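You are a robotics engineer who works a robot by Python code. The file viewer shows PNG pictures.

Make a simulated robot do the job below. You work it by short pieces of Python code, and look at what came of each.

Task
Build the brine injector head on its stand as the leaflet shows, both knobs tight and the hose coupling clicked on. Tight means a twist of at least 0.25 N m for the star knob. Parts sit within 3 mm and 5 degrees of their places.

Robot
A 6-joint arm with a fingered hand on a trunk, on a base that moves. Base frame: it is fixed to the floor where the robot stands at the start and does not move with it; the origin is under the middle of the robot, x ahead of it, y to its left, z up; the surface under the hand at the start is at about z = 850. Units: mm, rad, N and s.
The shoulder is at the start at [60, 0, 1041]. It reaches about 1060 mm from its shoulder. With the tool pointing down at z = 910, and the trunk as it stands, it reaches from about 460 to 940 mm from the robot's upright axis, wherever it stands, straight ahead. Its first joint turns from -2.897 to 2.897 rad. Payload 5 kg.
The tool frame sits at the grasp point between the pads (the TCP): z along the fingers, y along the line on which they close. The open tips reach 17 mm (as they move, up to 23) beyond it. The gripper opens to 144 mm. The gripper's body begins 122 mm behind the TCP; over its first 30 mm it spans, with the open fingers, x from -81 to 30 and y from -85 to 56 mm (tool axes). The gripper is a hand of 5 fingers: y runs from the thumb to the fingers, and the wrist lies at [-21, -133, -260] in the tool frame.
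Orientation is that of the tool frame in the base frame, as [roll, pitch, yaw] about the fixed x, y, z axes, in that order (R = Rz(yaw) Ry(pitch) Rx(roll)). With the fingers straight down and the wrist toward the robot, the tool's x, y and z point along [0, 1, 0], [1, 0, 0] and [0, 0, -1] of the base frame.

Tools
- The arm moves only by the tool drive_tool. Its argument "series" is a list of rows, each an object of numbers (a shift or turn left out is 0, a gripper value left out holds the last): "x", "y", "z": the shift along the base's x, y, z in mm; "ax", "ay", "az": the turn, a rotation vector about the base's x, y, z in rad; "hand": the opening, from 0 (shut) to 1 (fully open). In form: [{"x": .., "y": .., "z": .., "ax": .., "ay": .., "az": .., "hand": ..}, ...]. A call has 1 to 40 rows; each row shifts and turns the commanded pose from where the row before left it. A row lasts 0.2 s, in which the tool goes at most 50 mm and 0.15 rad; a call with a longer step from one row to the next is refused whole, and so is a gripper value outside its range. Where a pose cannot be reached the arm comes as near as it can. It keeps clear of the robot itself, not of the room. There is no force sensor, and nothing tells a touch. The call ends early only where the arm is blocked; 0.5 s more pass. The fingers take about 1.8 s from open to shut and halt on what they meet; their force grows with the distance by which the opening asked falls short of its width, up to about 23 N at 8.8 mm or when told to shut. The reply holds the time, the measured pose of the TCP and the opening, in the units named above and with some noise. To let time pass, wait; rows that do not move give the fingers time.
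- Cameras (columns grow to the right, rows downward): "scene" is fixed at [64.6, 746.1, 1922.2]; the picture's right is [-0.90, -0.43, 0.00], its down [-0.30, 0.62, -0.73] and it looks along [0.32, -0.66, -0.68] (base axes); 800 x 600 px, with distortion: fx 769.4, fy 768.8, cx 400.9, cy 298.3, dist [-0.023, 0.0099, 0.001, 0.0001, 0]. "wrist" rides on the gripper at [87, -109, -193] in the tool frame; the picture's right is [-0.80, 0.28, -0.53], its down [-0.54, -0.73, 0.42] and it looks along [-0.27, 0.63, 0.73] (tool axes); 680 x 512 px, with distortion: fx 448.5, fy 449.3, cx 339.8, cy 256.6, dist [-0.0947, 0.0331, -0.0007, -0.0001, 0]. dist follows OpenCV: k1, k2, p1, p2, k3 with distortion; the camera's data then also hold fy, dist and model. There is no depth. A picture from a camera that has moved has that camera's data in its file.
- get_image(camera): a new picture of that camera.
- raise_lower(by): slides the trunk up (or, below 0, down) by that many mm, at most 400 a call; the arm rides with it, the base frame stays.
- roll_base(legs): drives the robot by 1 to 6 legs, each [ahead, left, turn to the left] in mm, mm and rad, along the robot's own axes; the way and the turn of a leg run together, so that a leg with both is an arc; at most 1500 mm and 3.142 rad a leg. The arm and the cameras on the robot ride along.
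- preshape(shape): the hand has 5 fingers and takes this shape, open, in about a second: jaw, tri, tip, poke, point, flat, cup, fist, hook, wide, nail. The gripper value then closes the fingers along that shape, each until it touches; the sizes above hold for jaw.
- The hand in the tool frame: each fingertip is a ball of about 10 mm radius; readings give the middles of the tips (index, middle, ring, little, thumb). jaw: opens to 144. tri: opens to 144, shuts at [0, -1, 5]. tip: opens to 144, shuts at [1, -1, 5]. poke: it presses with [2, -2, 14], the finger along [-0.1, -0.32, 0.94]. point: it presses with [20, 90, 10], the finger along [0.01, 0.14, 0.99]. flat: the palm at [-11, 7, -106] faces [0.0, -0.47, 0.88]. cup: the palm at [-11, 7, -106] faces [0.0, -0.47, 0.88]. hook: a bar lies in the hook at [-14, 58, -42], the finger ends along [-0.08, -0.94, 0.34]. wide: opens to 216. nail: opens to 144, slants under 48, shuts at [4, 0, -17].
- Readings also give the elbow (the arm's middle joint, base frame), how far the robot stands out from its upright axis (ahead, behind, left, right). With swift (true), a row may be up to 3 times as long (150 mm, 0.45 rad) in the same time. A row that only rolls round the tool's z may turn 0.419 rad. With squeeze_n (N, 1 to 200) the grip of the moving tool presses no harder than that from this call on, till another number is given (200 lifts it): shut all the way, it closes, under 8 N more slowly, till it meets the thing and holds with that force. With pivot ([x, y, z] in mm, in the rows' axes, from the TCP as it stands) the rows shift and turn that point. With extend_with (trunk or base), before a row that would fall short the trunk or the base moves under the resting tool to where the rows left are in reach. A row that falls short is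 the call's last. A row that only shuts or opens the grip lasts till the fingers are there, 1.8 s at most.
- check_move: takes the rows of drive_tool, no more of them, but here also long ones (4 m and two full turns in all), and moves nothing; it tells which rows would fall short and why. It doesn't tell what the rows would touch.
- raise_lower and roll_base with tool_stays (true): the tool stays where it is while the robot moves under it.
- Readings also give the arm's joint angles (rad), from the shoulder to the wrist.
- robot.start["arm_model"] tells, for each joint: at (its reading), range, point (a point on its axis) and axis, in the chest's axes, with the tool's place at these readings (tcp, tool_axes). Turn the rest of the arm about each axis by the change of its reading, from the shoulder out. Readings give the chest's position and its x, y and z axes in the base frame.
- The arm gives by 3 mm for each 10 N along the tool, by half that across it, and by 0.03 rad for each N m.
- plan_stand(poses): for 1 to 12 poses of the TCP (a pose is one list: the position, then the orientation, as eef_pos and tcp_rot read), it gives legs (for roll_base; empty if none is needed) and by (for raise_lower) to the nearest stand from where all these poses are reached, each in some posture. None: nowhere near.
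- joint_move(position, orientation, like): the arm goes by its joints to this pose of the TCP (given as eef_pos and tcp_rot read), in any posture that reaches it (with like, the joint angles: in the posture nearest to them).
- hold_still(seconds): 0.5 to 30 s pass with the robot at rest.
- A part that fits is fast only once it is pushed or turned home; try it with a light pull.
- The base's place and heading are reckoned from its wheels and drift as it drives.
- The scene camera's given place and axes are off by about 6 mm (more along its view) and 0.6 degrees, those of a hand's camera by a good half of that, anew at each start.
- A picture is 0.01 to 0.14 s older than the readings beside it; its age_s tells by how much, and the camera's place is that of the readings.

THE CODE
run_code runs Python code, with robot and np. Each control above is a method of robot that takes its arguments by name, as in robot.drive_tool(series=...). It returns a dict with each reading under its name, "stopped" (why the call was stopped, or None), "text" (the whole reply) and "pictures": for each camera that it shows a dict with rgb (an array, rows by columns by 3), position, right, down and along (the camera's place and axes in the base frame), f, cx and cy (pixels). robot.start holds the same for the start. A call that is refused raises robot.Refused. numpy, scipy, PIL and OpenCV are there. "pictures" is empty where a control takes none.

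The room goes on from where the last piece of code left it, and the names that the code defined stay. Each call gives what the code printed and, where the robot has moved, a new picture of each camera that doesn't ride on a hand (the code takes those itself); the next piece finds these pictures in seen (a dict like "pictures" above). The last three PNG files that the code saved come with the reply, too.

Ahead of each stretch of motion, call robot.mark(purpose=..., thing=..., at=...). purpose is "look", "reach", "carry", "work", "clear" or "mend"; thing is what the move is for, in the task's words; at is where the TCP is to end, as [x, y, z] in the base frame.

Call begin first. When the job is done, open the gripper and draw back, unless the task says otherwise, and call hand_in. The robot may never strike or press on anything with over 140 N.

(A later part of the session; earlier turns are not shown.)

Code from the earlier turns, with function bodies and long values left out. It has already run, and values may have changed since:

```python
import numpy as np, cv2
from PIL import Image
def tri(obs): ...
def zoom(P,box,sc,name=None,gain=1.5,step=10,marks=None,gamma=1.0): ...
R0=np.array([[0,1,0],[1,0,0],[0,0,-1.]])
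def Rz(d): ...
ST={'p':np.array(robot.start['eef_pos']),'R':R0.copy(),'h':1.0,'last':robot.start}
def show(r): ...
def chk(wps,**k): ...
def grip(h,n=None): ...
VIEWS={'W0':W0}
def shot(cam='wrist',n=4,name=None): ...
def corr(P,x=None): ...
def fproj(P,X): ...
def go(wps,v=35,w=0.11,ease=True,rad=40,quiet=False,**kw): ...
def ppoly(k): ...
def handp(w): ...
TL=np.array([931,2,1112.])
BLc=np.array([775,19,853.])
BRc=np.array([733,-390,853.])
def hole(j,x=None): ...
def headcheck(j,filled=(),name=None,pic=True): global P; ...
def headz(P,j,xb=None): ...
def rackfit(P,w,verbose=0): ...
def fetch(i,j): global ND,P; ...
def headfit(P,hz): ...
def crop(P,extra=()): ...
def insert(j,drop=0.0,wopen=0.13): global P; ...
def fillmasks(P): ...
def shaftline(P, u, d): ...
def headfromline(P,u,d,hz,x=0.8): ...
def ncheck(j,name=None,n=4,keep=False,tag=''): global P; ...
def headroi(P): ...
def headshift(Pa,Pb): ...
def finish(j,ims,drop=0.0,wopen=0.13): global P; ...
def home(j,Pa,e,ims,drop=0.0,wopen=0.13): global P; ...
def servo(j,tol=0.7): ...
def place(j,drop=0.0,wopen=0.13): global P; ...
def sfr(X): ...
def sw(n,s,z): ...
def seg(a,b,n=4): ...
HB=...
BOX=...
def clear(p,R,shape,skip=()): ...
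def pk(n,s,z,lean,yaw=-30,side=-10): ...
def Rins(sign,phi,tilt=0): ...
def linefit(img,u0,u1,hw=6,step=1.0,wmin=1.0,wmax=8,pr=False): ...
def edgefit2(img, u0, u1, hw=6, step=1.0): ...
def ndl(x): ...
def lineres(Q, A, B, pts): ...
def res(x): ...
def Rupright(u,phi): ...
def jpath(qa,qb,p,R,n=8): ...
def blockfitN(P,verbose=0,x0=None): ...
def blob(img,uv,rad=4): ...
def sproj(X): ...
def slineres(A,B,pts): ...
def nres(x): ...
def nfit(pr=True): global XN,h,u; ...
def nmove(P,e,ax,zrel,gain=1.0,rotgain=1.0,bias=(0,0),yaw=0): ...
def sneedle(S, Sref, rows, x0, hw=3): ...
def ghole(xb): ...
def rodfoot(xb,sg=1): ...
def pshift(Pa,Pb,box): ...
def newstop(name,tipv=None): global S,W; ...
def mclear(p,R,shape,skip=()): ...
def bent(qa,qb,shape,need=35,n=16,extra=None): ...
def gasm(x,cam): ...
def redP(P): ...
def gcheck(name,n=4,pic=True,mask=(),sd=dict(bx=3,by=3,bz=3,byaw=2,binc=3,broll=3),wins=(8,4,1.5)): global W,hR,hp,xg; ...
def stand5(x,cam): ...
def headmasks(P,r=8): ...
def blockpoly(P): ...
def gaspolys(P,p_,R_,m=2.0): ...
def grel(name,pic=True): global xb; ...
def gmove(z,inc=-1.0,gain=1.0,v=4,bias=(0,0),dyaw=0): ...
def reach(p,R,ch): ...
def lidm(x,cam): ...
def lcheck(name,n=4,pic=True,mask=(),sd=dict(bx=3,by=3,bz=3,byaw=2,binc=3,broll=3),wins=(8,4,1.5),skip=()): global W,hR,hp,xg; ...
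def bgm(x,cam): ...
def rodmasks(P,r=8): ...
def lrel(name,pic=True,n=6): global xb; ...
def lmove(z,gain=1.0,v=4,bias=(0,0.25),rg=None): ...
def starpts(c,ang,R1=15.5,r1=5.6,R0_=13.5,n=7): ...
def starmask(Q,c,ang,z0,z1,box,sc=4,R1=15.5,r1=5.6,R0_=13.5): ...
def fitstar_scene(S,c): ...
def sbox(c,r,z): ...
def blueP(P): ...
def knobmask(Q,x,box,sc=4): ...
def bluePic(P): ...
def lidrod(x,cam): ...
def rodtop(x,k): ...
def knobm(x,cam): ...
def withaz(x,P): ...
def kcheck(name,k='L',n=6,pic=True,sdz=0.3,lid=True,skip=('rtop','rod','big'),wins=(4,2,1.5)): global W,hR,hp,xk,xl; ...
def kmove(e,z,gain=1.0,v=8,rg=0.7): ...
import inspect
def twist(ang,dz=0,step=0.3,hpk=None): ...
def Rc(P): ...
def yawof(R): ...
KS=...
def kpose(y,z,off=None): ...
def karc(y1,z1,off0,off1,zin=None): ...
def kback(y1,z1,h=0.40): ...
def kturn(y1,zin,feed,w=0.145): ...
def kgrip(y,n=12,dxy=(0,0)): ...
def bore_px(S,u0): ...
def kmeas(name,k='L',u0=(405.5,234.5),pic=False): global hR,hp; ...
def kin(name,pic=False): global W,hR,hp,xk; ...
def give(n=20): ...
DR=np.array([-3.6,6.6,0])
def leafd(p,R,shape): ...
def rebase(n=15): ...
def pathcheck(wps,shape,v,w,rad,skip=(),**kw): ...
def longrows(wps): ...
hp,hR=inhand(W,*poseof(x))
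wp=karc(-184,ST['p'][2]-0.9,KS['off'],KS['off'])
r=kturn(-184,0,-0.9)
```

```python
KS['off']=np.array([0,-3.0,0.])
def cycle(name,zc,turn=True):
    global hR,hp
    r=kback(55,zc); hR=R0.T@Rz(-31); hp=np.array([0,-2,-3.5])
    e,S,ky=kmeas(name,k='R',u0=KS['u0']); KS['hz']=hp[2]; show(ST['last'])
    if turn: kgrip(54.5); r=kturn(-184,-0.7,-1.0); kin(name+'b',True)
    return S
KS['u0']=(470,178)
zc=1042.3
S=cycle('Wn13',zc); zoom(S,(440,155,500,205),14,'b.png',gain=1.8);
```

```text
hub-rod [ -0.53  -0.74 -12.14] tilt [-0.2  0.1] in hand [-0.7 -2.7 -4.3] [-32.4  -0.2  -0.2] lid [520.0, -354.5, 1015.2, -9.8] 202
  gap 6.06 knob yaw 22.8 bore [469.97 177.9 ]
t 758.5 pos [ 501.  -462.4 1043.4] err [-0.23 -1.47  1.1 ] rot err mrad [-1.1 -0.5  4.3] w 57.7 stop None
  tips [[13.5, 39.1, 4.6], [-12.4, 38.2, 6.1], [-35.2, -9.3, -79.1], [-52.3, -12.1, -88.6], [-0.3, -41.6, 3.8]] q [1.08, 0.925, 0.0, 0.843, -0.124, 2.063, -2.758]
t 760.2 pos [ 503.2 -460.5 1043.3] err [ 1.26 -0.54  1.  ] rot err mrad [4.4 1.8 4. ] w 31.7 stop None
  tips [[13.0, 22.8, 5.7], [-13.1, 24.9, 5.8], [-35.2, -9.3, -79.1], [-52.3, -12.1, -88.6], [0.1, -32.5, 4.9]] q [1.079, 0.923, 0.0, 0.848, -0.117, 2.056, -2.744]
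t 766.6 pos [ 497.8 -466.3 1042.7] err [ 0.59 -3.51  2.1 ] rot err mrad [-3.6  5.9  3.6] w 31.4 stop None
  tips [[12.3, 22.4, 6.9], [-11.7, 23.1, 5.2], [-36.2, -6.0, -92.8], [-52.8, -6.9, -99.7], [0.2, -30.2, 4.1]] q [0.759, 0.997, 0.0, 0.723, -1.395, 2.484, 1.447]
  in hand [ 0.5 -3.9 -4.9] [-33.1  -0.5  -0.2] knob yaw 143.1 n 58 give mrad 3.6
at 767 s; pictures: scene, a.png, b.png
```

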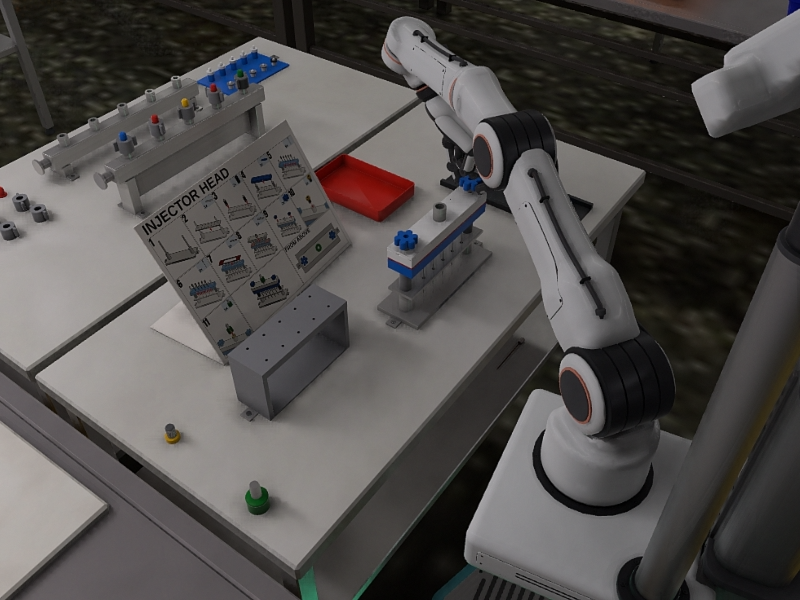

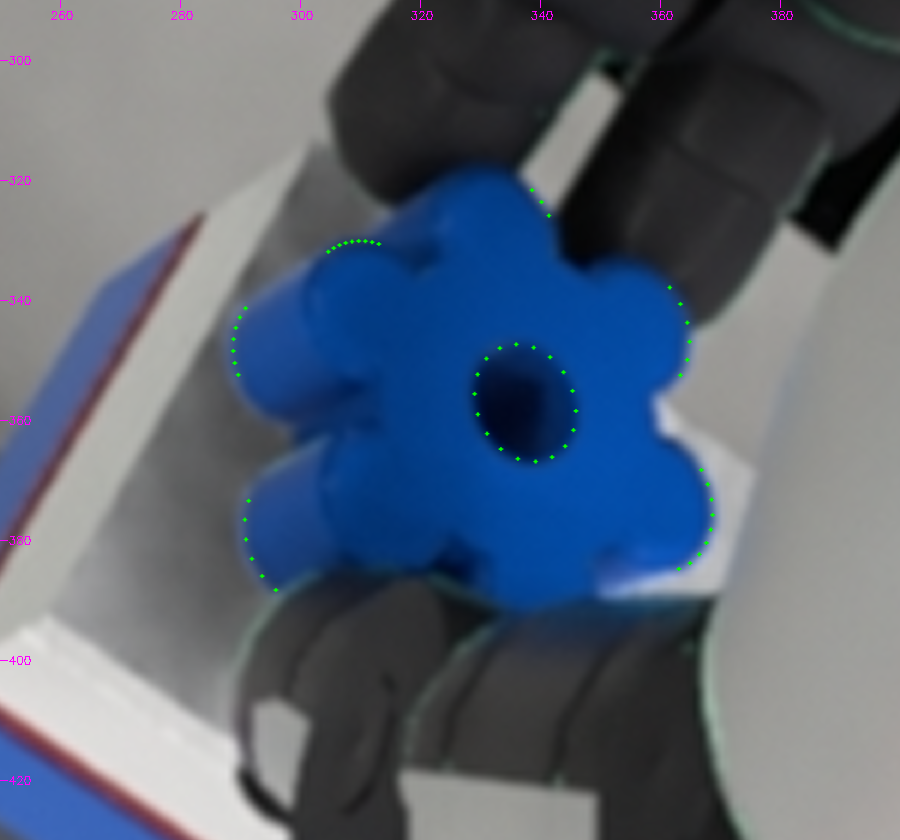

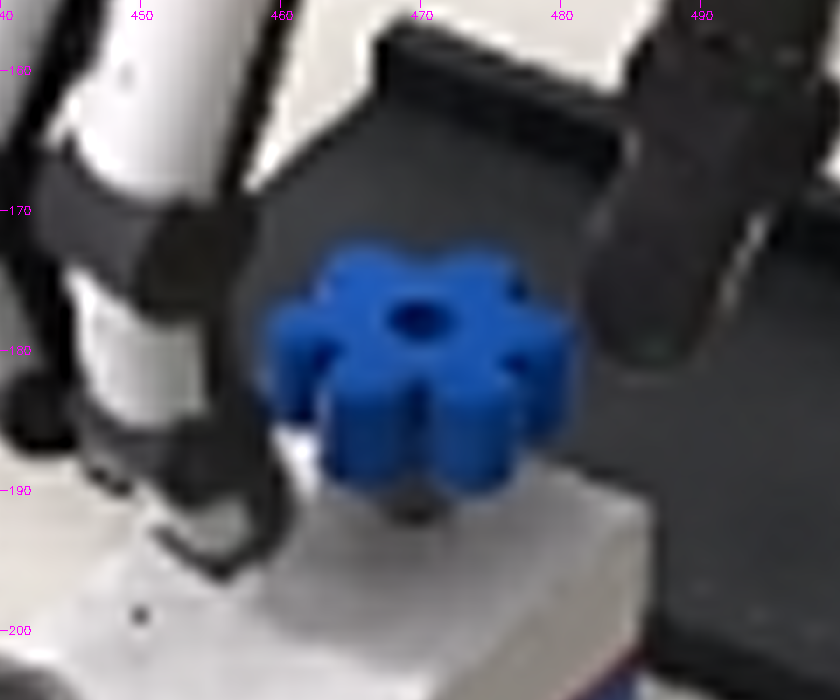

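```python
for i in range(3):
    zc-=1.0; KS['u0']=(470,178.4+0.4*i); S=cycle('Wn%d'%(14+i),zc)
zoom(S,(440,155,500,205),14,'b.png',gain=1.8);
```

```text
hub-rod [ -0.97  -0.86 -12.49] tilt [-0.   0.1] in hand [ 0.4 -2.9 -2.4] [-32.    0.1   0.1] lid [520.8, -355.3, 1014.6, -9.8] 200
  gap 5.71 knob yaw 23.3 bore [469.98 178.27]
t 774.9 pos [ 502.1 -462.2 1046.5] err [ 0.87 -1.27  5.2 ] rot err mrad [-1.2 -2.8  3.3] w 56.6 stop None
  tips [[11.7, 39.8, 5.6], [-11.0, 38.9, 4.5], [-36.0, -9.9, -78.1], [-51.0, -12.7, -87.8], [-0.4, -40.2, 3.6]] q [1.08, 0.927, 0.0, 0.838, -0.124, 2.066, -2.759]
t 776.6 pos [ 500.4 -461.7 1044. ] err [-1.54 -1.74  2.7 ] rot err mrad [ 0.5 -0.3  4. ] w 30.9 stop None
  tips [[13.3, 23.7, 6.0], [-11.9, 24.9, 5.3], [-35.5, -9.9, -80.5], [-51.1, -12.0, -89.7], [0.6, -30.0, 4.9]] q [1.08, 0.922, 0.0, 0.848, -0.117, 2.056, -2.747]
t 783.0 pos [ 497.2 -464.4 1042.5] err [-0.01 -1.61  2.9 ] rot err mrad [-9.7  5.3 -0.4] w 29.9 stop None
  tips [[13.1, 21.6, 6.4], [-12.7, 24.0, 4.6], [-36.2, -5.9, -92.8], [-52.9, -8.0, -100.2], [-1.3, -30.1, 4.0]] q [0.759, 0.995, 0.0, 0.723, -1.398, 2.487, 1.449]
  in hand [ 0.1 -4.2 -3. ] [-33.5  -1.1   0.2] knob yaw 142.6 n 60 give mrad 0.9
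 hub-rod [ -0.79  -0.8  -13.86] tilt [0.  0.1] in hand [ 0.7 -2.3 -2.4] [-31.8  -0.3   0.1] lid [519.3, -352.4, 1013.8, -9.8] 203
  gap 4.34 knob yaw 23.2 bore [469.99 178.77]
t 791.1 pos [ 501.5 -463.3 1043.7] err [ 0.27 -2.37  3.4 ] rot err mrad [ 2.7 -0.7  0.3] w 58.1 stop None
  tips [[12.3, 38.1, 6.4], [-12.2, 38.6, 5.6], [-34.6, -10.9, -78.9], [-52.3, -11.4, -88.2], [0.7, -39.9, 4.7]] q [1.08, 0.934, 0.0, 0.829, -0.126, 2.072, -2.756]
t 792.8 pos [ 502.9 -460.5 1043.7] err [ 0.96 -0.54  3.4 ] rot err mrad [ 3.2 -3.5 10. ] w 34.5 stop None
  tips [[11.9, 25.1, 6.3], [-12.0, 23.0, 6.2], [-34.6, -10.9, -78.9], [-52.3, -11.4, -88.2], [0.6, -34.0, 4.9]] q [1.079, 0.932, 0.0, 0.831, -0.122, 2.07, -2.754]
t 799.5 pos [ 497.9 -463.8 1044.6] err [ 0.69 -1.01  6.  ] rot err mrad [-2.7  4.8 10.6] w 30.6 stop None
  tips [[11.9, 22.7, 6.2], [-12.2, 24.1, 4.5], [-35.3, -6.5, -93.0], [-53.3, -6.6, -100.1], [-0.1, -29.0, 4.1]] q [0.757, 0.993, 0.0, 0.726, -1.395, 2.482, 1.442]
  in hand [ 1.7 -4.2 -2.5] [-30.3  -0.5   0.1] knob yaw 146.3 n 60 give mrad 10.2
 hub-rod [ -0.91  -0.83 -14.69] tilt [-0.1  0.1] in hand [ 0.4 -2.9 -0.9] [-28.9  -0.    0.4] lid [520.4, -353.7, 1015.1, -9.6] 209
  gap 3.51 knob yaw 26.7 bore [469.98 179.1 ]
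t 807.6 pos [ 501.5 -461.4 1044.1] err [ 0.27 -0.47  4.8 ] rot err mrad [ 2.6 -7.9 10.3] w 56.1 stop None
  tips [[13.3, 38.6, 6.4], [-12.4, 38.3, 6.0], [-35.2, -10.8, -78.1], [-52.2, -12.6, -87.9], [0.4, -40.2, 4.3]] q [1.082, 0.93, 0.0, 0.836, -0.122, 2.072, -2.768]
t 809.4 pos [ 503.3 -460.3 1045.7] err [ 1.36 -0.34  6.4 ] rot err mrad [1.6 1.3 8. ] w 29.5 stop None
  tips [[11.4, 20.9, 6.4], [-12.7, 22.6, 6.2], [-34.6, -9.2, -78.3], [-51.3, -11.8, -90.0], [0.3, -33.5, 5.0]] q [1.077, 0.925, 0.0, 0.843, -0.12, 2.061, -2.749]
t 815.8 pos [ 497.3 -464.2 1044.1] err [ 0.09 -1.41  6.5 ] rot err mrad [-8.6  6.2  7.6] w 28.7 stop None
  tips [[12.9, 21.5, 6.0], [-12.1, 22.8, 6.0], [-35.9, -5.5, -92.6], [-53.1, -7.7, -99.6], [0.1, -31.1, 4.2]] q [0.756, 0.99, 0.0, 0.733, -1.391, 2.475, 1.456]
  in hand [ 1.4 -4.6 -1.1] [-30.2  -1.3   0.2] knob yaw 146.3 n 63 give mrad 8.5
at 816 s; pictures: scene, a.png, b.png
```

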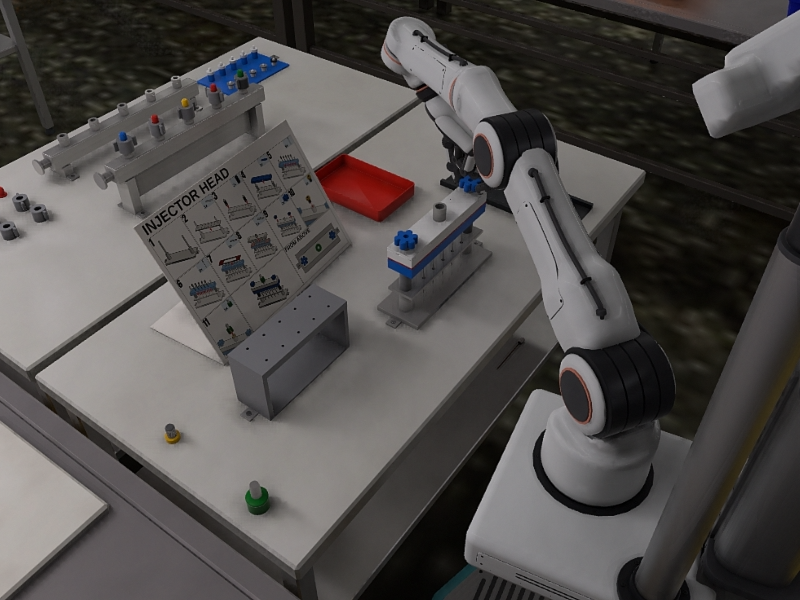

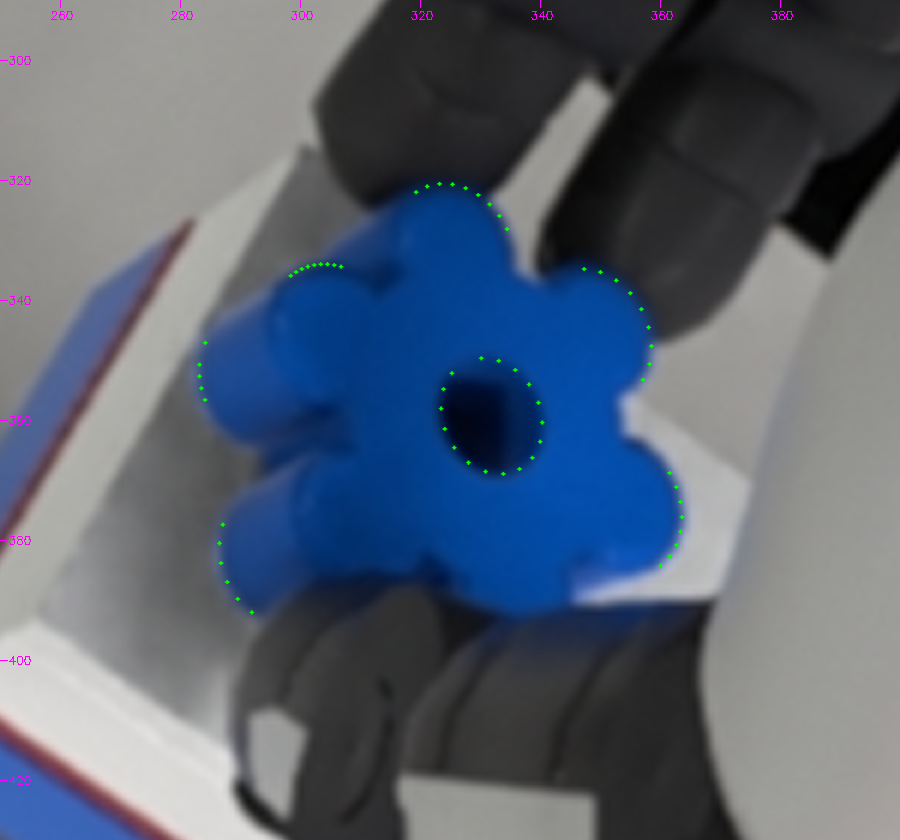

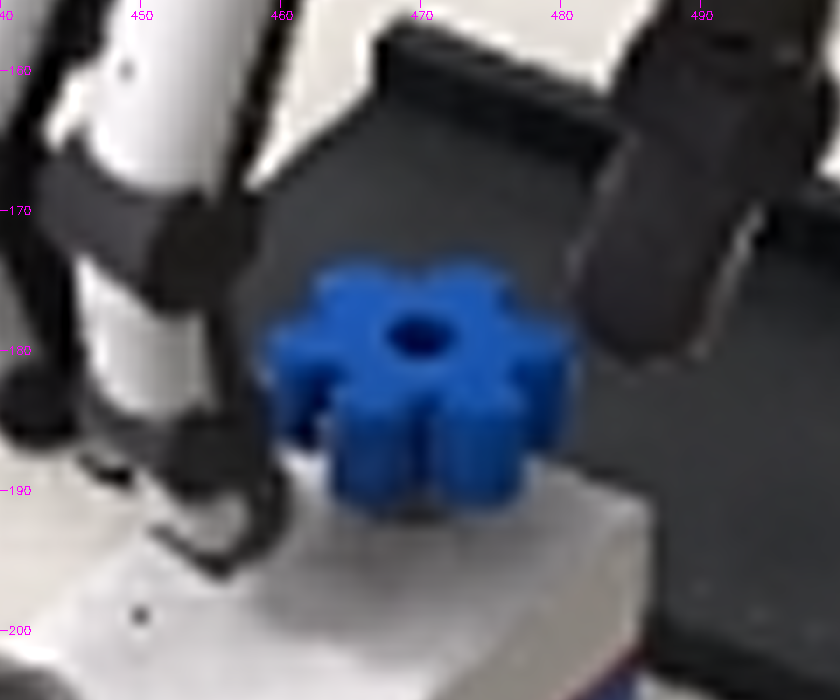

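```python
zc-=3.6; KS['u0']=(470,179.5); S=cycle('Wn17',zc)
```

```text
hub-rod [ -0.9   -0.89 -15.7 ] tilt [-0.   0.1] in hand [ 0.2 -3.2 -3.1] [-29.6  -0.4   0.5] lid [520.1, -354.6, 1015.7, -9.8] 204
  gap 2.50 knob yaw 26.0 bore [469.99 179.52]
t 824.0 pos [ 501.7 -460.6 1041.5] err [0.47 0.33 5.8 ] rot err mrad [ 8.7 -6.  10.3] w 57.1 stop None
  tips [[12.8, 39.2, 6.1], [-12.4, 39.6, 6.0], [-34.6, -8.7, -78.1], [-51.9, -12.1, -87.7], [0.4, -40.0, 4.1]] q [1.08, 0.937, 0.0, 0.831, -0.126, 2.075, -2.77]
t 825.9 pos [ 502.6 -460.8 1041. ] err [ 0.66 -0.84  5.3 ] rot err mrad [ 5.   2.6 13. ] w 31.8 stop None
  tips [[12.4, 23.7, 5.7], [-12.8, 23.2, 5.3], [-34.8, -10.4, -85.7], [-50.8, -10.4, -94.1], [-0.4, -30.8, 4.3]] q [1.077, 0.935, 0.0, 0.834, -0.126, 2.066, -2.752]
t 832.4 pos [ 498.1 -464.8 1040.7] err [ 0.89 -2.01  6.7 ] rot err mrad [-4.  -0.3  4.6] w 29.0 stop None
  tips [[12.4, 23.7, 5.7], [-12.5, 23.1, 6.1], [-34.5, -6.3, -92.9], [-51.9, -8.4, -101.0], [-0.1, -29.7, 4.5]] q [0.759, 0.99, 0.0, 0.738, -1.374, 2.464, 1.466]
  in hand [ 2.2 -4.7 -3.5] [-30.1   0.   -0.2] knob yaw 146.2 n 59 give mrad 4.7
at 832 s; pictures: scene, a.png
```

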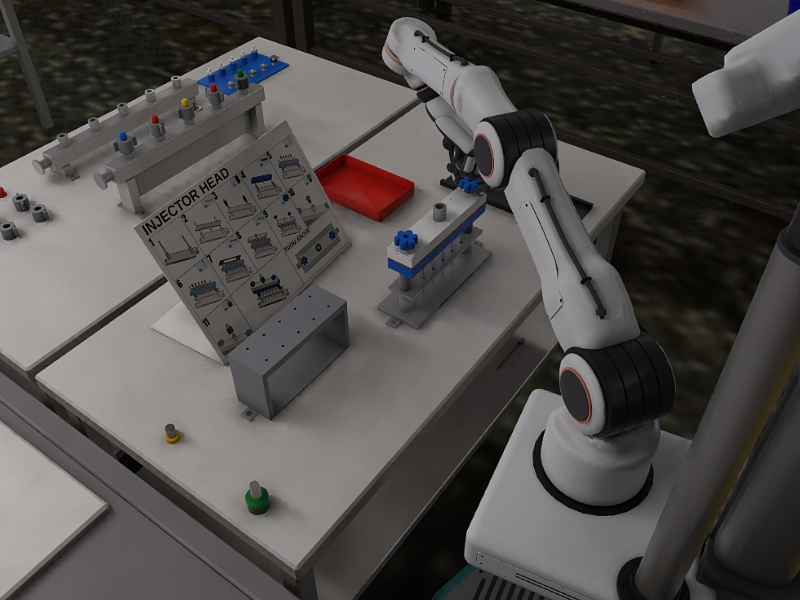

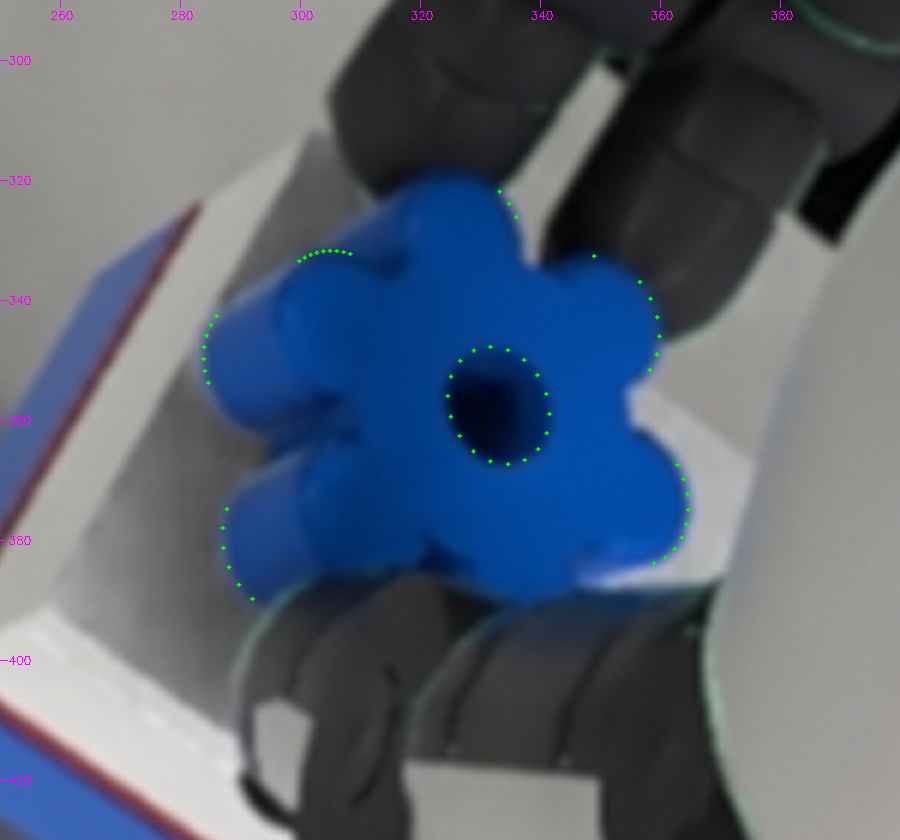

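```python
KS['c']=lambda y: np.array([np.interp(y,[-184,54],[500.2,500.0]),np.interp(y,[-184,54],[-463.8,-462.8])])
zc-=1.6; KS['u0']=(470,180); S=cycle('Wn18',zc,turn=False)
kgrip(55); k0=kin('Wn19'); 
for y in (-25,-105,-184):
    r=kturn(y,0,-0.35); k1=kin('Wn20',True); lag=((k1-k0)-(y-55)+10)%60-10; print(' lag',round(lag,1))
    if abs(lag)>4: break
```

```text
hub-rod [ -0.85  -0.84 -16.81] tilt [-0.1  0.1] in hand [-0.7 -2.8 -2.8] [-29.4  -0.2   0.5] lid [519.7, -353.8, 1014.8, -9.9] 194
  gap 1.39 knob yaw 26.1 bore [469.88 179.97]
t 840.8 pos [ 501.5 -461.1 1041.6] err [0.47 0.23 7.5 ] rot err mrad [ 2.9 -5.6 11.3] w 58.2 stop None
  tips [[12.0, 39.0, 5.1], [-12.0, 39.9, 5.4], [-34.7, -10.4, -78.0], [-52.3, -12.1, -88.0], [-1.0, -39.5, 3.6]] q [1.082, 0.93, 0.0, 0.845, -0.119, 2.063, -2.768]
t 842.4 pos [ 502.3 -458.7 1041. ] err [0.58 1.64 6.9 ] rot err mrad [ 5.4 -3.8  9.3] w 35.0 stop None
  tips [[13.7, 22.1, 6.2], [-11.9, 25.5, 4.8], [-34.7, -10.4, -78.0], [-52.3, -12.1, -88.0], [-0.2, -35.2, 4.5]] q [1.079, 0.929, 0.0, 0.85, -0.117, 2.059, -2.761]
  in hand [-0.7 -5.  -3.3] [-28.9   0.   -0.3] knob yaw 26.5 n 63 give mrad 7.4
t 845.1 pos [ 504.3 -463.3 1040.1] err [1.51 1.1  6.35] rot err mrad [ 3.2 -9.8 10.5] w 31.7 stop None
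  tips [[13.2, 23.1, 5.9], [-13.2, 24.5, 5.8], [-35.0, -6.7, -92.4], [-51.6, -6.5, -100.3], [-0.1, -29.8, 4.7]] q [1.059, 0.405, 0.0, 1.703, 0.518, 0.691, -1.297]
  in hand [-0.1 -3.5 -3.8] [-29.6  -0.7  -0.4] knob yaw -54.0 n 57 give mrad 11.3
 lag -0.5
t 847.9 pos [ 499.6 -466.3 1041.2] err [0.24 0.07 7.8 ] rot err mrad [-5.4  1.4 24.8] w 28.8 stop None
  tips [[13.4, 20.3, 5.6], [-12.2, 20.3, 3.8], [-36.2, -6.5, -93.1], [-52.7, -6.6, -99.9], [-6.0, -30.0, 3.0]] q [0.75, 0.429, 0.0, 1.665, -1.045, 1.007, 1.269]
  in hand [ 3.7 -3.1 -3.1] [-59.9  -0.7  -0.3] knob yaw -163.7 n 55 give mrad 21.2
 lag 29.8
at 848 s; pictures: scene, a.png
```

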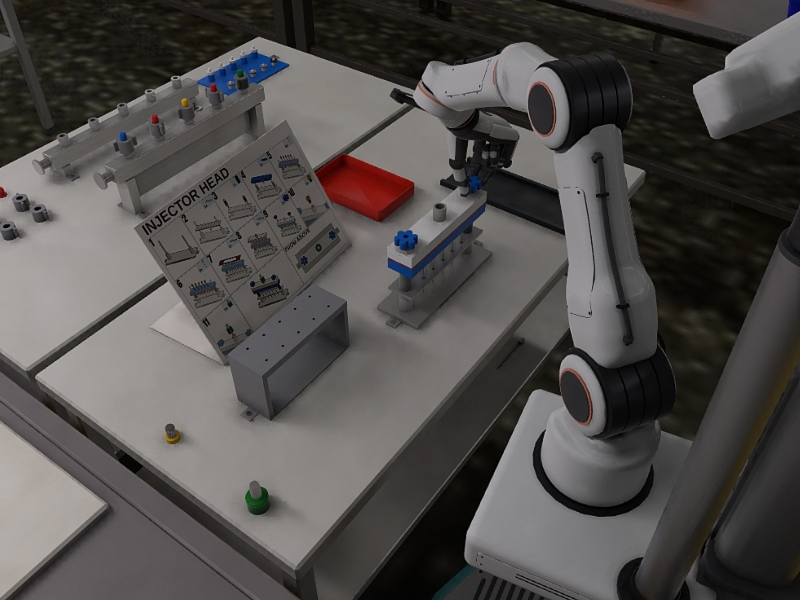

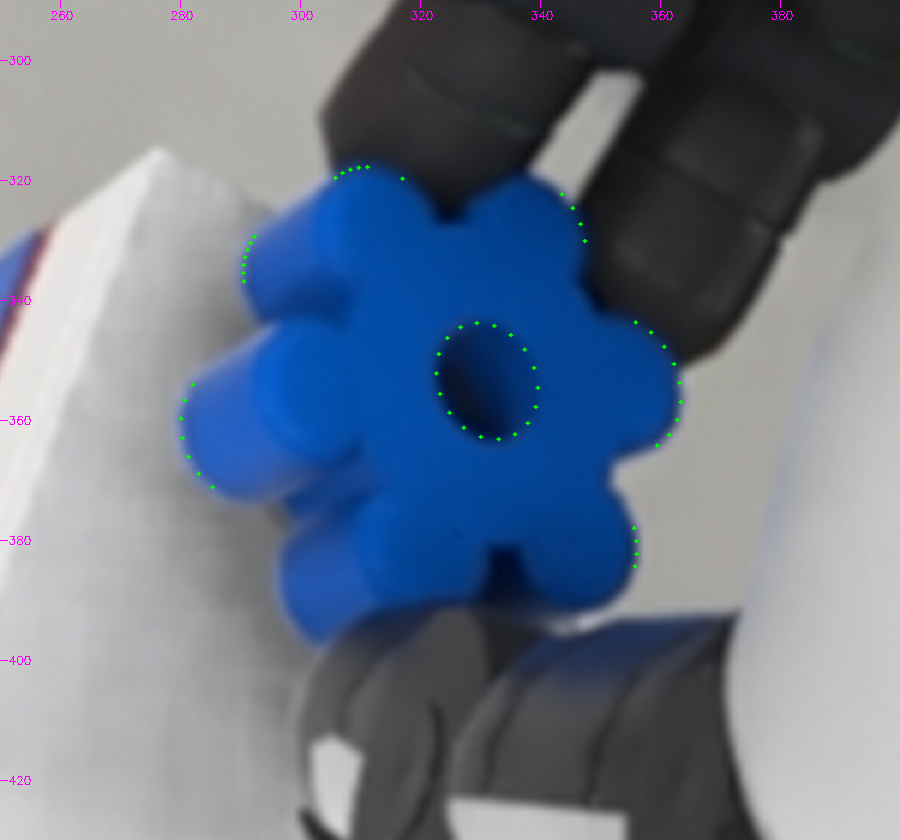

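```python
give()
r=robot.drive_tool(series=[dict(hand=0.0)],squeeze_n=200); show(r); give(); kin('Wn21')
r=kturn(-123,0,0,w=0.08); give(); kin('Wn22',True)
```

```text
give mrad [-5.4 -0.1 21.2] pos [-0.5  2.8  5.8]
t 848.5 pos [ 499.1 -465.9 1041.2] err [-0.26  0.47  7.8 ] rot err mrad [-5.4  1.4 24.8] w 27.0 stop None
  tips [[13.1, 19.4, 6.3], [-13.5, 17.9, 4.1], [-37.0, -6.5, -92.8], [-52.7, -6.6, -99.9], [-3.2, -30.7, 3.1]] q [0.75, 0.428, 0.0, 1.667, -1.045, 1.007, 1.269]
  give mrad [-5.4  1.1 21.7] pos [-1.   3.1  5.8]
  in hand [ 4.3 -2.8 -3. ] [-2.2 -0.4  0.5] knob yaw -106.0 n 55 give mrad 21.7
t 850.0 pos [ 497.6 -464.8 1040.1] err [-0.91  1.26  6.7 ] rot err mrad [-2.8  4.1 34. ] w 25.6 stop None
  tips [[13.1, 19.4, 6.3], [-13.5, 17.9, 4.1], [-37.0, -6.5, -92.8], [-52.7, -6.6, -99.9], [-3.2, -30.7, 3.1]] q [0.716, 0.522, 0.0, 1.522, -1.098, 1.302, 1.391]
  give mrad [-5.3  4.2 32.6] pos [-0.5  2.2  7.4]
  in hand [ 4.6 -2.9 -3.2] [-61.4  -0.6   0.1] knob yaw 177.5 n 55 give mrad 32.6
at 850 s; pictures: scene, a.png
```

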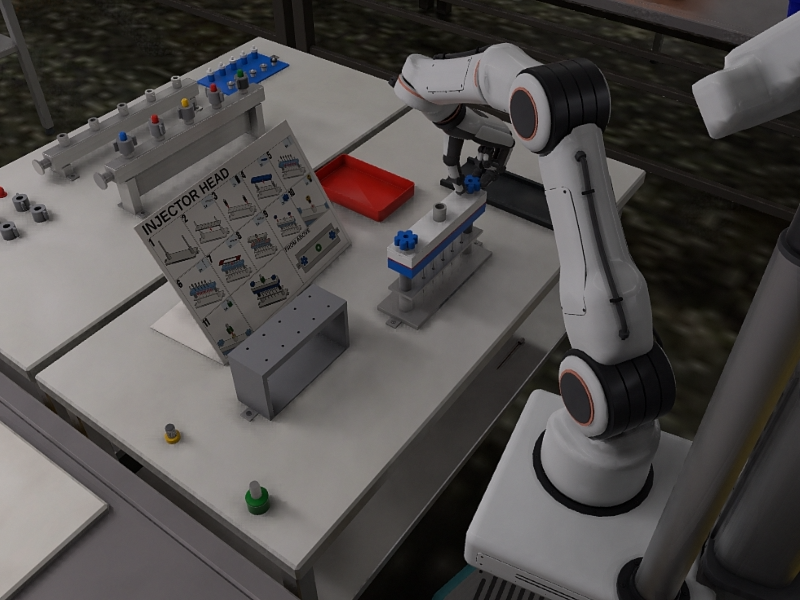

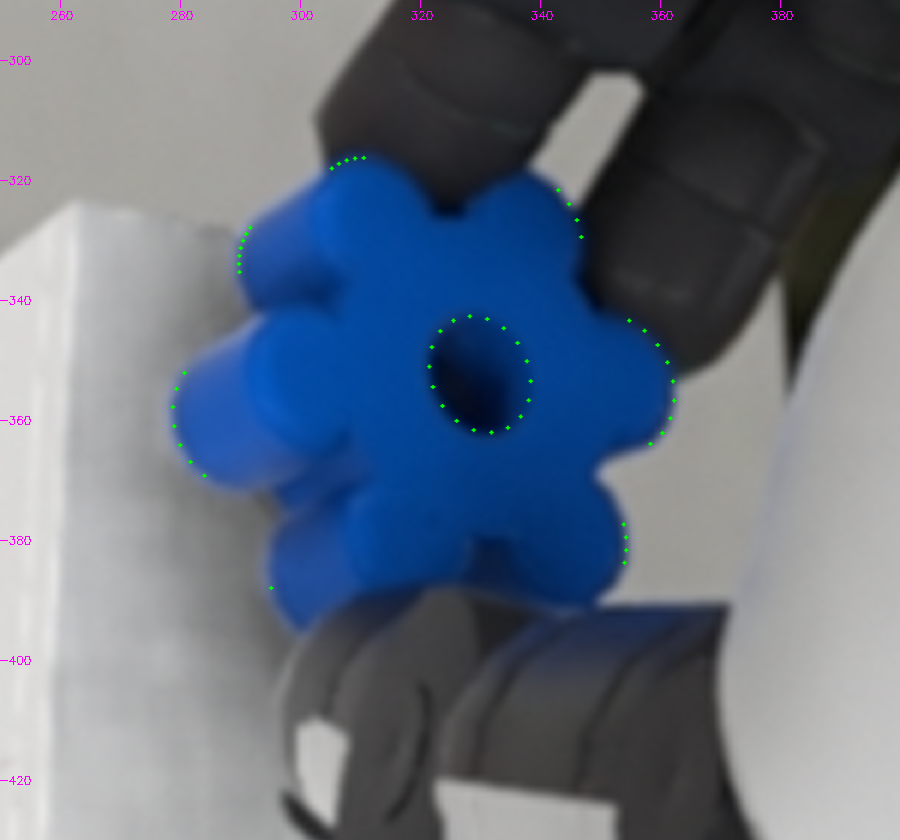

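```python
robot.mark(purpose='clear',thing='second star knob',at=[498,-465,1040])
r=grip(0.43); give()
S=shot('scene',12,'So0'); a=zoom(S,(150,412,195,457),14,gain=1.6); b=zoom(S,(235,475,280,520),14,gain=1.6); Image.fromarray(np.hstack([a,b])).save('a.png')
print([k for k in VIEWS])
```

```text
t 851.7 pos [ 498.7 -464.5 1040.4] err [0.19 1.56 7.  ] rot err mrad [-5.   4.4  9. ] w 62.3 stop None
  tips [[12.2, 41.4, 5.7], [-12.9, 40.4, 5.1], [-34.8, -10.2, -79.1], [-51.7, -11.1, -89.3], [-0.2, -41.8, 4.6]] q [0.714, 0.532, 0.0, 1.506, -1.1, 1.326, 1.393]
  give mrad [-1.5  3.7 10. ] pos [-0.   2.5  8.3]
['W0', 'W1', 'S0', 'W2', 'S2', 'W3', 'W4', 'W5', 'W6', 'W7', 'W8', 'W9', 'W10', 'W11', 'W12', 'W13', 'W14', 'W15', 'W16', 'W17', 'W18', 'W19', 'W20', 'W21', 'W22', 'W23', 'W24', 'W25', 'W26', 'S_c2', 'W_c2', 'Wd1', 'Wd2', 'Wd3', 'Wd4', 'Wd5', 'Sd5', 'We1', 'Se1', 'We2', 'We3', 'We4', 'We5', 'We6', 'Se6', 'We7', 'We8', 'We9', 'Se9', 'We10', 'We11', 'We12', 'We13', 'We14', 'Wf1', 'Wf2', 'Wf3', 'Wf4', 'Wf5', 'Wf6', 'Wf7', 'Wg1', 'Wg2', 'Wg3', 'Wg4', 'Wh1', 'Sh1', 'Wh2', 'Wh3', 'Wh4', 'Wh5', 'Wh6', 'Wh7', 'Sh7', 'Wh8', 'Wh9', 'Wh10', 'Wh11', 'Wn0', 'Wn1', 'Wn2', 'Wn3', 'Wn4', 'Wn5', 'Wn6', 'Wn7', 'Np', 'Ng', 'Nc', 'Nm', 'Sn', 'Wlost', 's_now', 'w_now', 'Wp1', 'Sp1', 'Wp2', 'Sp2', 'Wp3', 'Sp3', 'Wp4', 'Sp4', 'Wp5', 'Wp6', 'Wp7', 'Sp7', 'Wp8', 'Wp9', 'Sp9', 'Wq1', 'Sq1', 'Sq2', 'Wq2', 'Wq3', 'Sq3', 'Sq4', 'Wq4', 'Sq5', 'Wq5', 'Sq6', 'Wq6', 'Wq7', 'Sq7', 'Wq8', 'Sq8', 'Wq9', 'Sq9', 'Wq10', 'Sq10', 'Wq11', 'Sq11', 'Wk1', 'Sk1', 'Wk2', 'Sk2', 'Wk3', 'Sk3', 'Wk4', 'Sk4', 'Wk5', 'Sk5', 'Wk6', 'Wk7', 'Sk7', 'Wk8', 'Sk8', 'Wk9', 'Sk9', 'Wk10', 'Sk10', 'Wk11', 'Sk11', 'Wk12', 'Sk12', 'Wk13', 'Wk14', 'Wk15', 'Wk16', 'Wk17', 'Wk18', 'Wk19', 'Sk19', 'Wl1', 'Sl1', 'Wl2', 'Wl3', 'Wl4', 'Wl5',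 'Sl5', 'Wl6', 'Sl6', 'Wl7', 'Wl8', 'Wl9', 'Wl10', 'Wl11', 'Wl12', 'Sl12', 'Wm0', 'Sm0', 'Wm1', 'Wm2', 'Wm3', 'Wm4', 'Wm5', 'Wm6', 'Sm6', 'Wm7', 'Wm8', 'Wm9', 'Wm10', 'Wm11', 'Wm12', 'Wm13', 'Wm14', 'Wm15', 'Wm16', 'Wm16s', 'Wm17', 'Wm17s', 'Wm18', 'Wm19', 'Wm19s', 'Wm20', 'Wm21', 'Wm21s', 'Wm22', 'Wm23', 'Wm24', 'Wm24s', 'Wm25', 'Wm26', 'Wm27', 'Wm28', 'Wm29', 'Sn0', 'Wn8', 'Wn9', 'Wn10', 'Wn11', 'Wn12', 'Wn13', 'Wn13s', 'Wn13b', 'Wn14', 'Wn14s', 'Wn14b', 'Wn15', 'Wn15s', 'Wn15b', 'Wn16', 'Wn16s', 'Wn16b', 'Wn17', 'Wn17s', 'Wn17b', 'Wn18', 'Wn18s', 'Wn19', 'Wn20', 'Wn21', 'Wn22', 'So0']
at 852 s; pictures: scene, a.png
```

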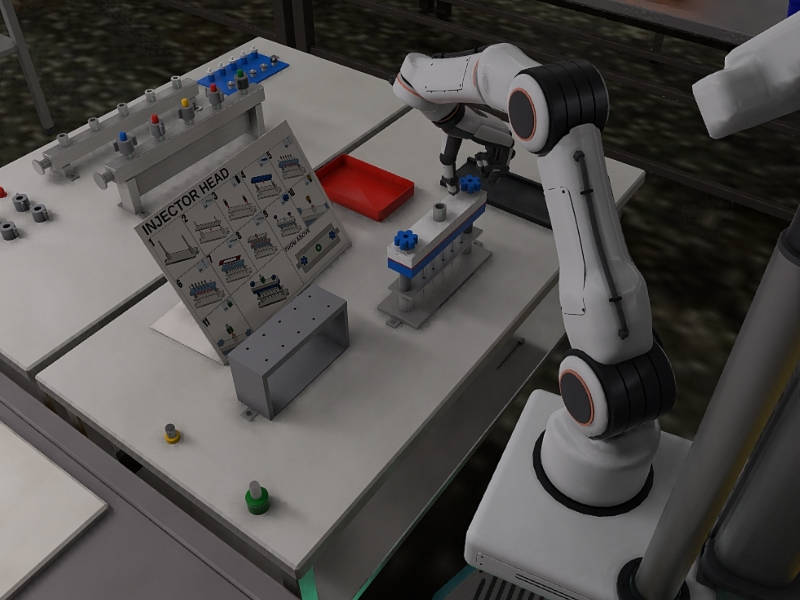

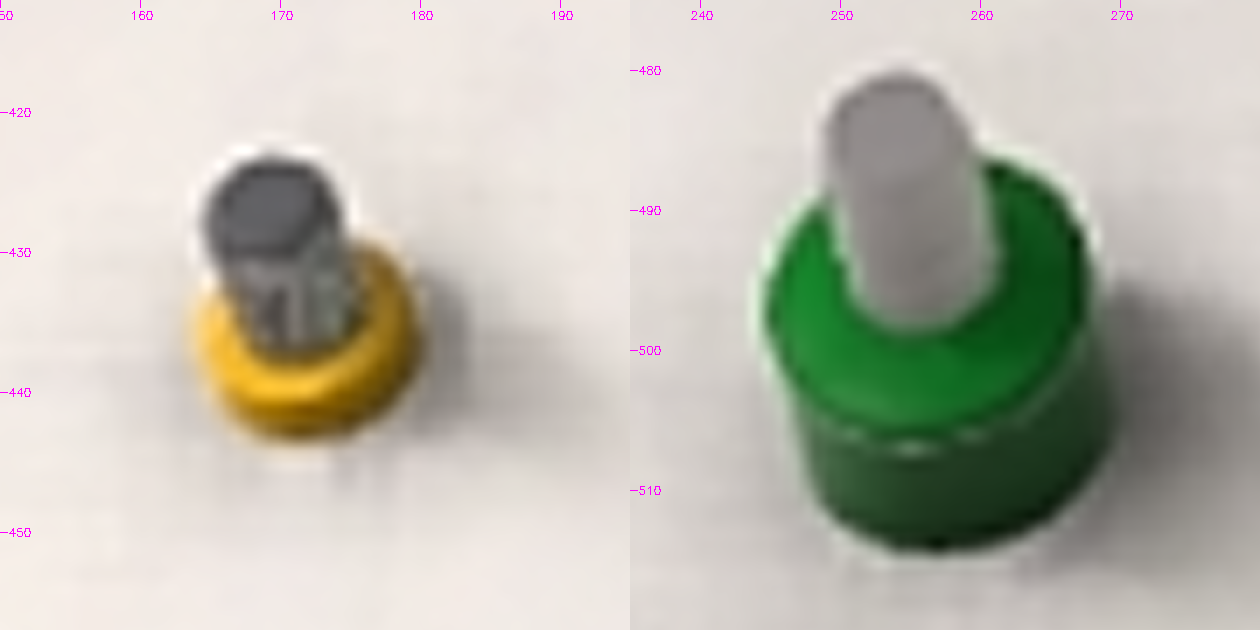

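```python
W=shot('wrist',8,'Wo0')
def leafpt(a,b): return BLc+np.multiply.outer(a,BRc-BLc)+np.multiply.outer(b,TL-BLc)
def best_views(X,nrm=None,top=6):
    out=[]
    for k,P in VIEWS.items():
        if P['rgb'].shape[1]==800: continue
        Q=corr(P); d=X-Q['position']; z=d@Q['along']
        if z<50: continue
        u=fproj(Q,X).ravel()
        if not(20<u[0]<660 and 20<u[1]<492): continue
        if cv2.pointPolygonTest(handp(70).astype(np.float32),(float(u[0]),float(u[1])),True)>-8: continue
        c=1 if nrm is None else abs(d@nrm)/np.linalg.norm(d)
        out.append((np.sqrt(c)/np.linalg.norm(d),k,u.round(),round(np.linalg.norm(d))))
    return sorted(out,key=lambda t:-t[0])[:top]
nl=np.cross(BRc-BLc,TL-BLc); nl/=np.linalg.norm(nl)
def rect(k,a0,a1,b0,b1,n=420):
    P=VIEWS[k]; A,B=np.meshgrid(np.linspace(a0,a1,n),np.linspace(b1,b0,n)); X=leafpt(A.ravel(),B.ravel()); u=fproj(corr(P),X).reshape(n,n,2).astype(np.float32)
    im=cv2.remap(P.get('fl',P['rgb']).astype(np.float32),u[...,0],u[...,1],cv2.INTER_CUBIC); return np.clip(im*235/np.percentile(im,90),0,255).astype(np.uint8)
b10=best_views(leafpt(0.9,0.46),nl); b11=best_views(leafpt(0.1,0.15),nl); print(b10); print(b11)
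Image.fromarray(np.vstack([np.hstack([rect(t[1],0.77,1.03,0.27,0.63) for t in b10[:3]]),np.hstack([rect(t[1],-0.02,0.24,-0.02,0.34) for t in b11[:3]])])).save('a.png')
bs=best_views(np.array([765,196,865.]),None,8); print(bs)
Image.fromarray(np.vstack([np.hstack([zoom(VIEWS[t[1]],(t[2][0]-35,t[2][1]-35,t[2][0]+35,t[2][1]+35),5,gain=1.5) for t in bs[i:i+4]]) for i in (0,4)])).save('b.png')
```

```text
[(np.float64(0.004204388460013924), 'Wf3', array([255., 120.]), 236), (np.float64(0.004195589672317919), 'Wf2', array([249., 131.]), 236), (np.float64(0.003209842853338015), 'Wp5', array([326.,  46.]), 263), (np.float64(0.0023020083311063822), 'Wh11', array([398.,  30.]), 430), (np.float64(0.002275454718638224), 'Wm29', array([44., 24.]), 396), (np.float64(0.0022630867124961837), 'Wh10', array([388.,  44.]), 438)]
[(np.float64(0.0022822806300709353), 'Wn0', array([224., 179.]), 426), (np.float64(0.0021920984404928522), 'W4', array([480.,  96.]), 451), (np.float64(0.0021850067793231275), 'W6', array([491.,  87.]), 451), (np.float64(0.002184423909586376), 'W7', array([497.,  83.]), 450), (np.float64(0.0021755011731813627), 'W5', array([478.,  98.]), 455), (np.float64(0.002173579715216575), 'W8', array([486.,  95.]), 454)]
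[(np.float64(0.003483565671059852), 'Wg1', array([146., 330.]), 287), (np.float64(0.0027662274882884535), 'Ng', array([100., 242.]), 362), (np.float64(0.002532231078561389), 'Wd3', array([338., 129.]), 395), (np.float64(0.002528721752836385), 'Np', array([ 90., 264.]), 395), (np.float64(0.0025231370489574466), 'Wd2', array([339., 130.]), 396), (np.float64(0.0025162484945518366), 'Wd1', array([343., 133.]), 397), (np.float64(0.0025083134892609172), 'Wd4', array([334., 135.]), 399), (np.float64(0.002489727521410466), 'W_c2', array([337., 140.]), 402)]
at 852 s; pictures: a.png, b.png
```

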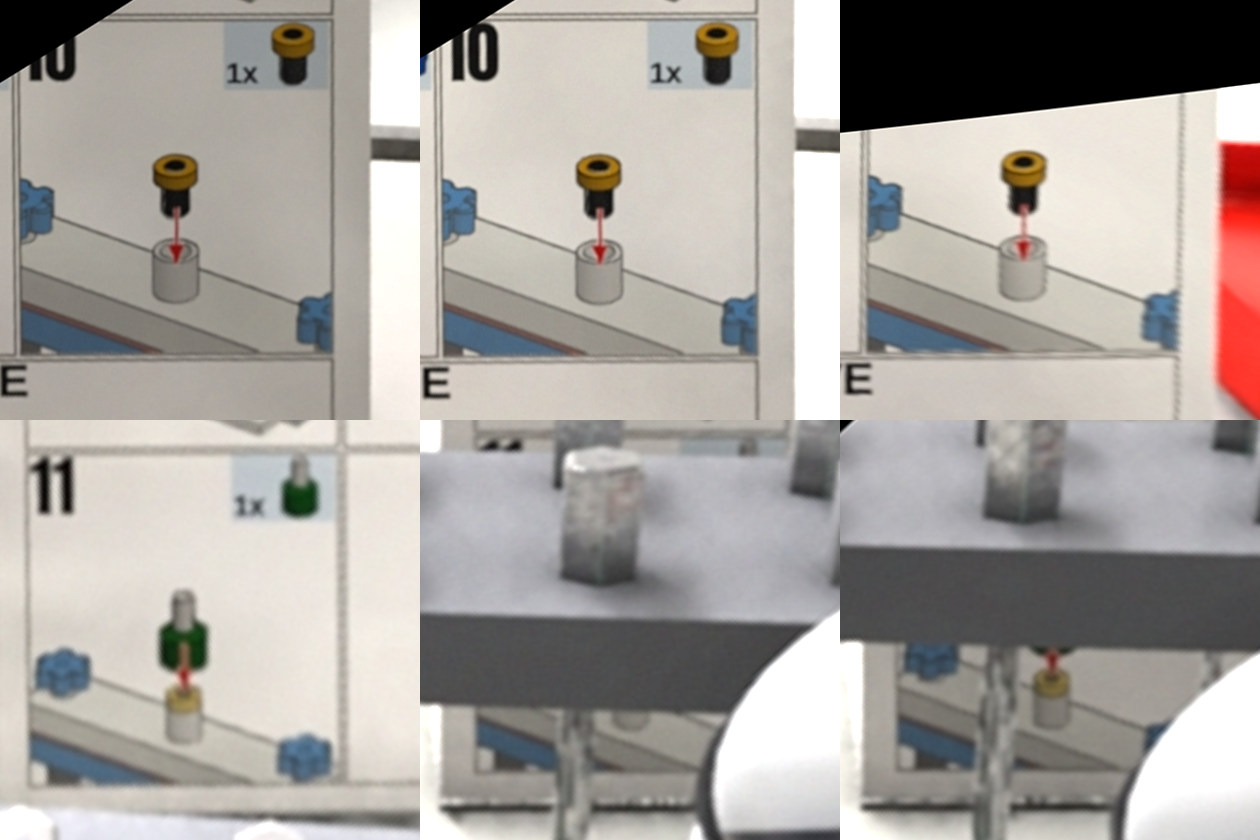

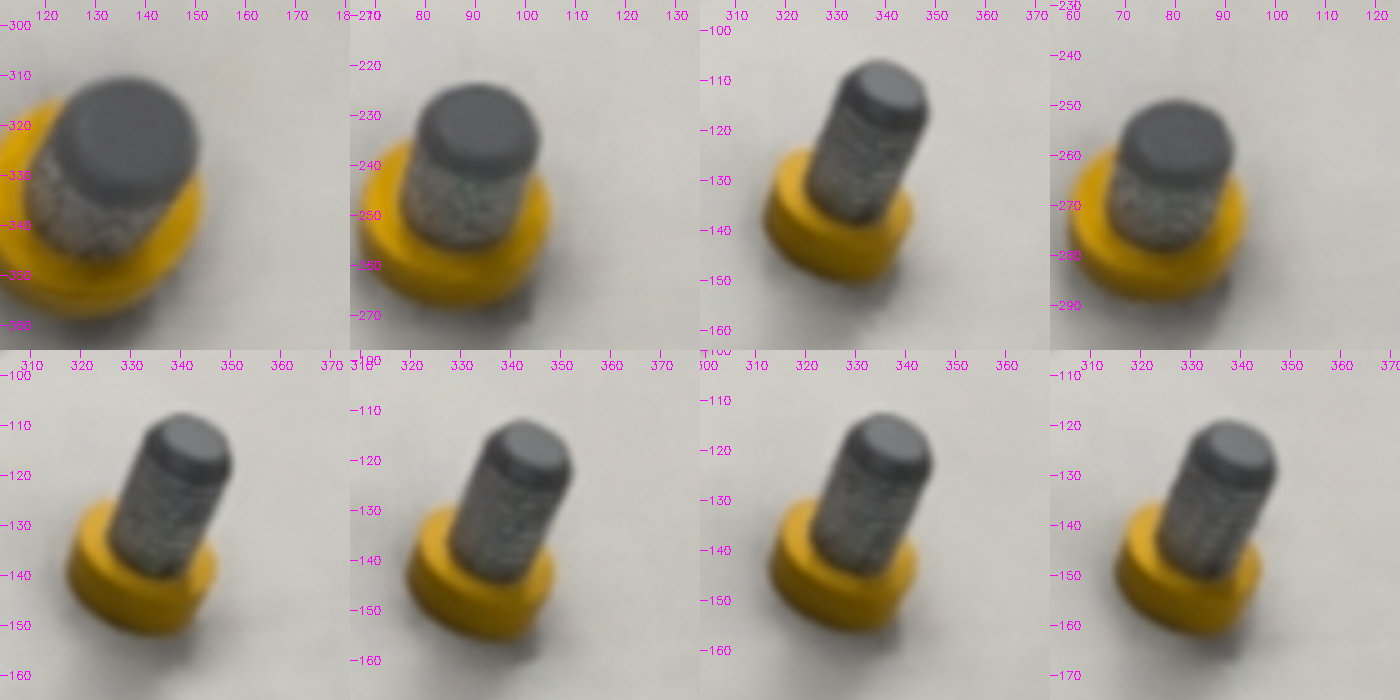

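```python
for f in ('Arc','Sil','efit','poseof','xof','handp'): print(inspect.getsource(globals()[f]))
print(HB.keys()); print(np.array(HB['tip']).round().astype(int).tolist() if 'tip' in HB else None)
print({k:(np.round(a).tolist(),np.round(b).tolist()) for k,(a,b) in BOX.items() if k in('rack','table','strainer','coupling','lid','port')})
Wn=VIEWS['Wn1']
print(tri([(pshift(corr(Wn),-DR) if 0 else corr(Wn),(343,30)),(corr(VIEWS['So0']),(108,507))]))
```

```text
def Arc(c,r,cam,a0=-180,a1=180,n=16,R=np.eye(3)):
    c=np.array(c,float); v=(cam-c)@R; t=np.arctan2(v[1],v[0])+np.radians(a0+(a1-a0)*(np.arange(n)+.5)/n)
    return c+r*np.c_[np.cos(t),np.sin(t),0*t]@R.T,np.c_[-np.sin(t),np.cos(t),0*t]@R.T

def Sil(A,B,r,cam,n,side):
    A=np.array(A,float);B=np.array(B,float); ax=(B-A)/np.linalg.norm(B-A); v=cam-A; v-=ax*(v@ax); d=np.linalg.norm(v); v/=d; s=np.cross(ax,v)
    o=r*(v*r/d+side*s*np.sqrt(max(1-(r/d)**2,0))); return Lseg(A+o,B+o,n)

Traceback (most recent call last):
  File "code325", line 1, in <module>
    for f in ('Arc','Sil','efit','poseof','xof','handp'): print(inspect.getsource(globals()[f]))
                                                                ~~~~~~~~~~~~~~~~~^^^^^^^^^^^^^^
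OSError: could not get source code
at 852 s; pictures: none, as the robot has not moved
```

```python
print(HB.keys()); print(np.array(HB['tip']).round().astype(int).tolist() if 'tip' in HB else np.array(HB['tri']).round().astype(int).tolist())
print({k:(np.round(a).tolist(),np.round(b).tolist()) for k,(a,b) in BOX.items() if k in('rack','table','strainer','coupling','lid','port')})
Wn=VIEWS['Wn1']
print(tri([(corr(Wn),(343,30)),(corr(VIEWS['So0']),(108,507))]))
```

```text
dict_keys(['poke', 'nail', 'tri'])
[[-62, 36, -112, 20], [-62, 12, -128, 20], [-62, -15, -142, 20], [-62, -42, -158, 20], [-38, 36, -112, 20], [-38, 12, -128, 20], [-38, -15, -142, 20], [-38, -42, -158, 20], [-14, 36, -112, 20], [-14, 12, -128, 20], [-14, -15, -142, 20], [-14, -42, -158, 20], [12, 36, -112, 20], [12, 12, -128, 20], [12, -15, -142, 20], [12, -42, -158, 20], [-21, -80, -190, 42], [-21, -133, -260, 55], [87, -109, -193, 26], [8, -58, -125, 27], [7, -57, -102, 24], [6, -56, -78, 22], [-38, 22, -60, 13], [-38, -12, -62, 13], [-38, -10, -82, 13], [-38, 30, -85, 13], [-62, 22, -60, 13], [-62, -12, -62, 13], [-62, -10, -82, 13], [-62, 30, -85, 13], [12, 20, 5, 10], [13, 27, -14, 11], [15, 35, -33, 13], [16, 42, -52, 14], [-12, 20, 5, 10], [-11, 31, -13, 12], [-11, 43, -30, 13], [-10, 54, -48, 15], [0, -22, 4, 11], [2, -31, -16, 12], [3, -41, -35, 14], [5, -50, -55, 15]]
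{'rack': ([31, 250, 850], [111, 470, 971]), 'table': ([-190, -900, 800], [900, 700, 852]), 'strainer': ([135.0, 575.0, 850.0], [161.0, 601.0, 880.0]), 'coupling': ([-83.0, 581.0, 850.0], [-47.0, 617.0, 910.0]), 'lid': ([-28, -131, 988], [28, 131, 1016]), 'port': ([-13, -13, 1016], [13, 13, 1045])}
(array([ 726.21,  296.57, 1075.72]), [np.float64(144.010907824888), np.float64(144.01090782488802)])
at 852 s; pictures: none, as the robot has not moved
```

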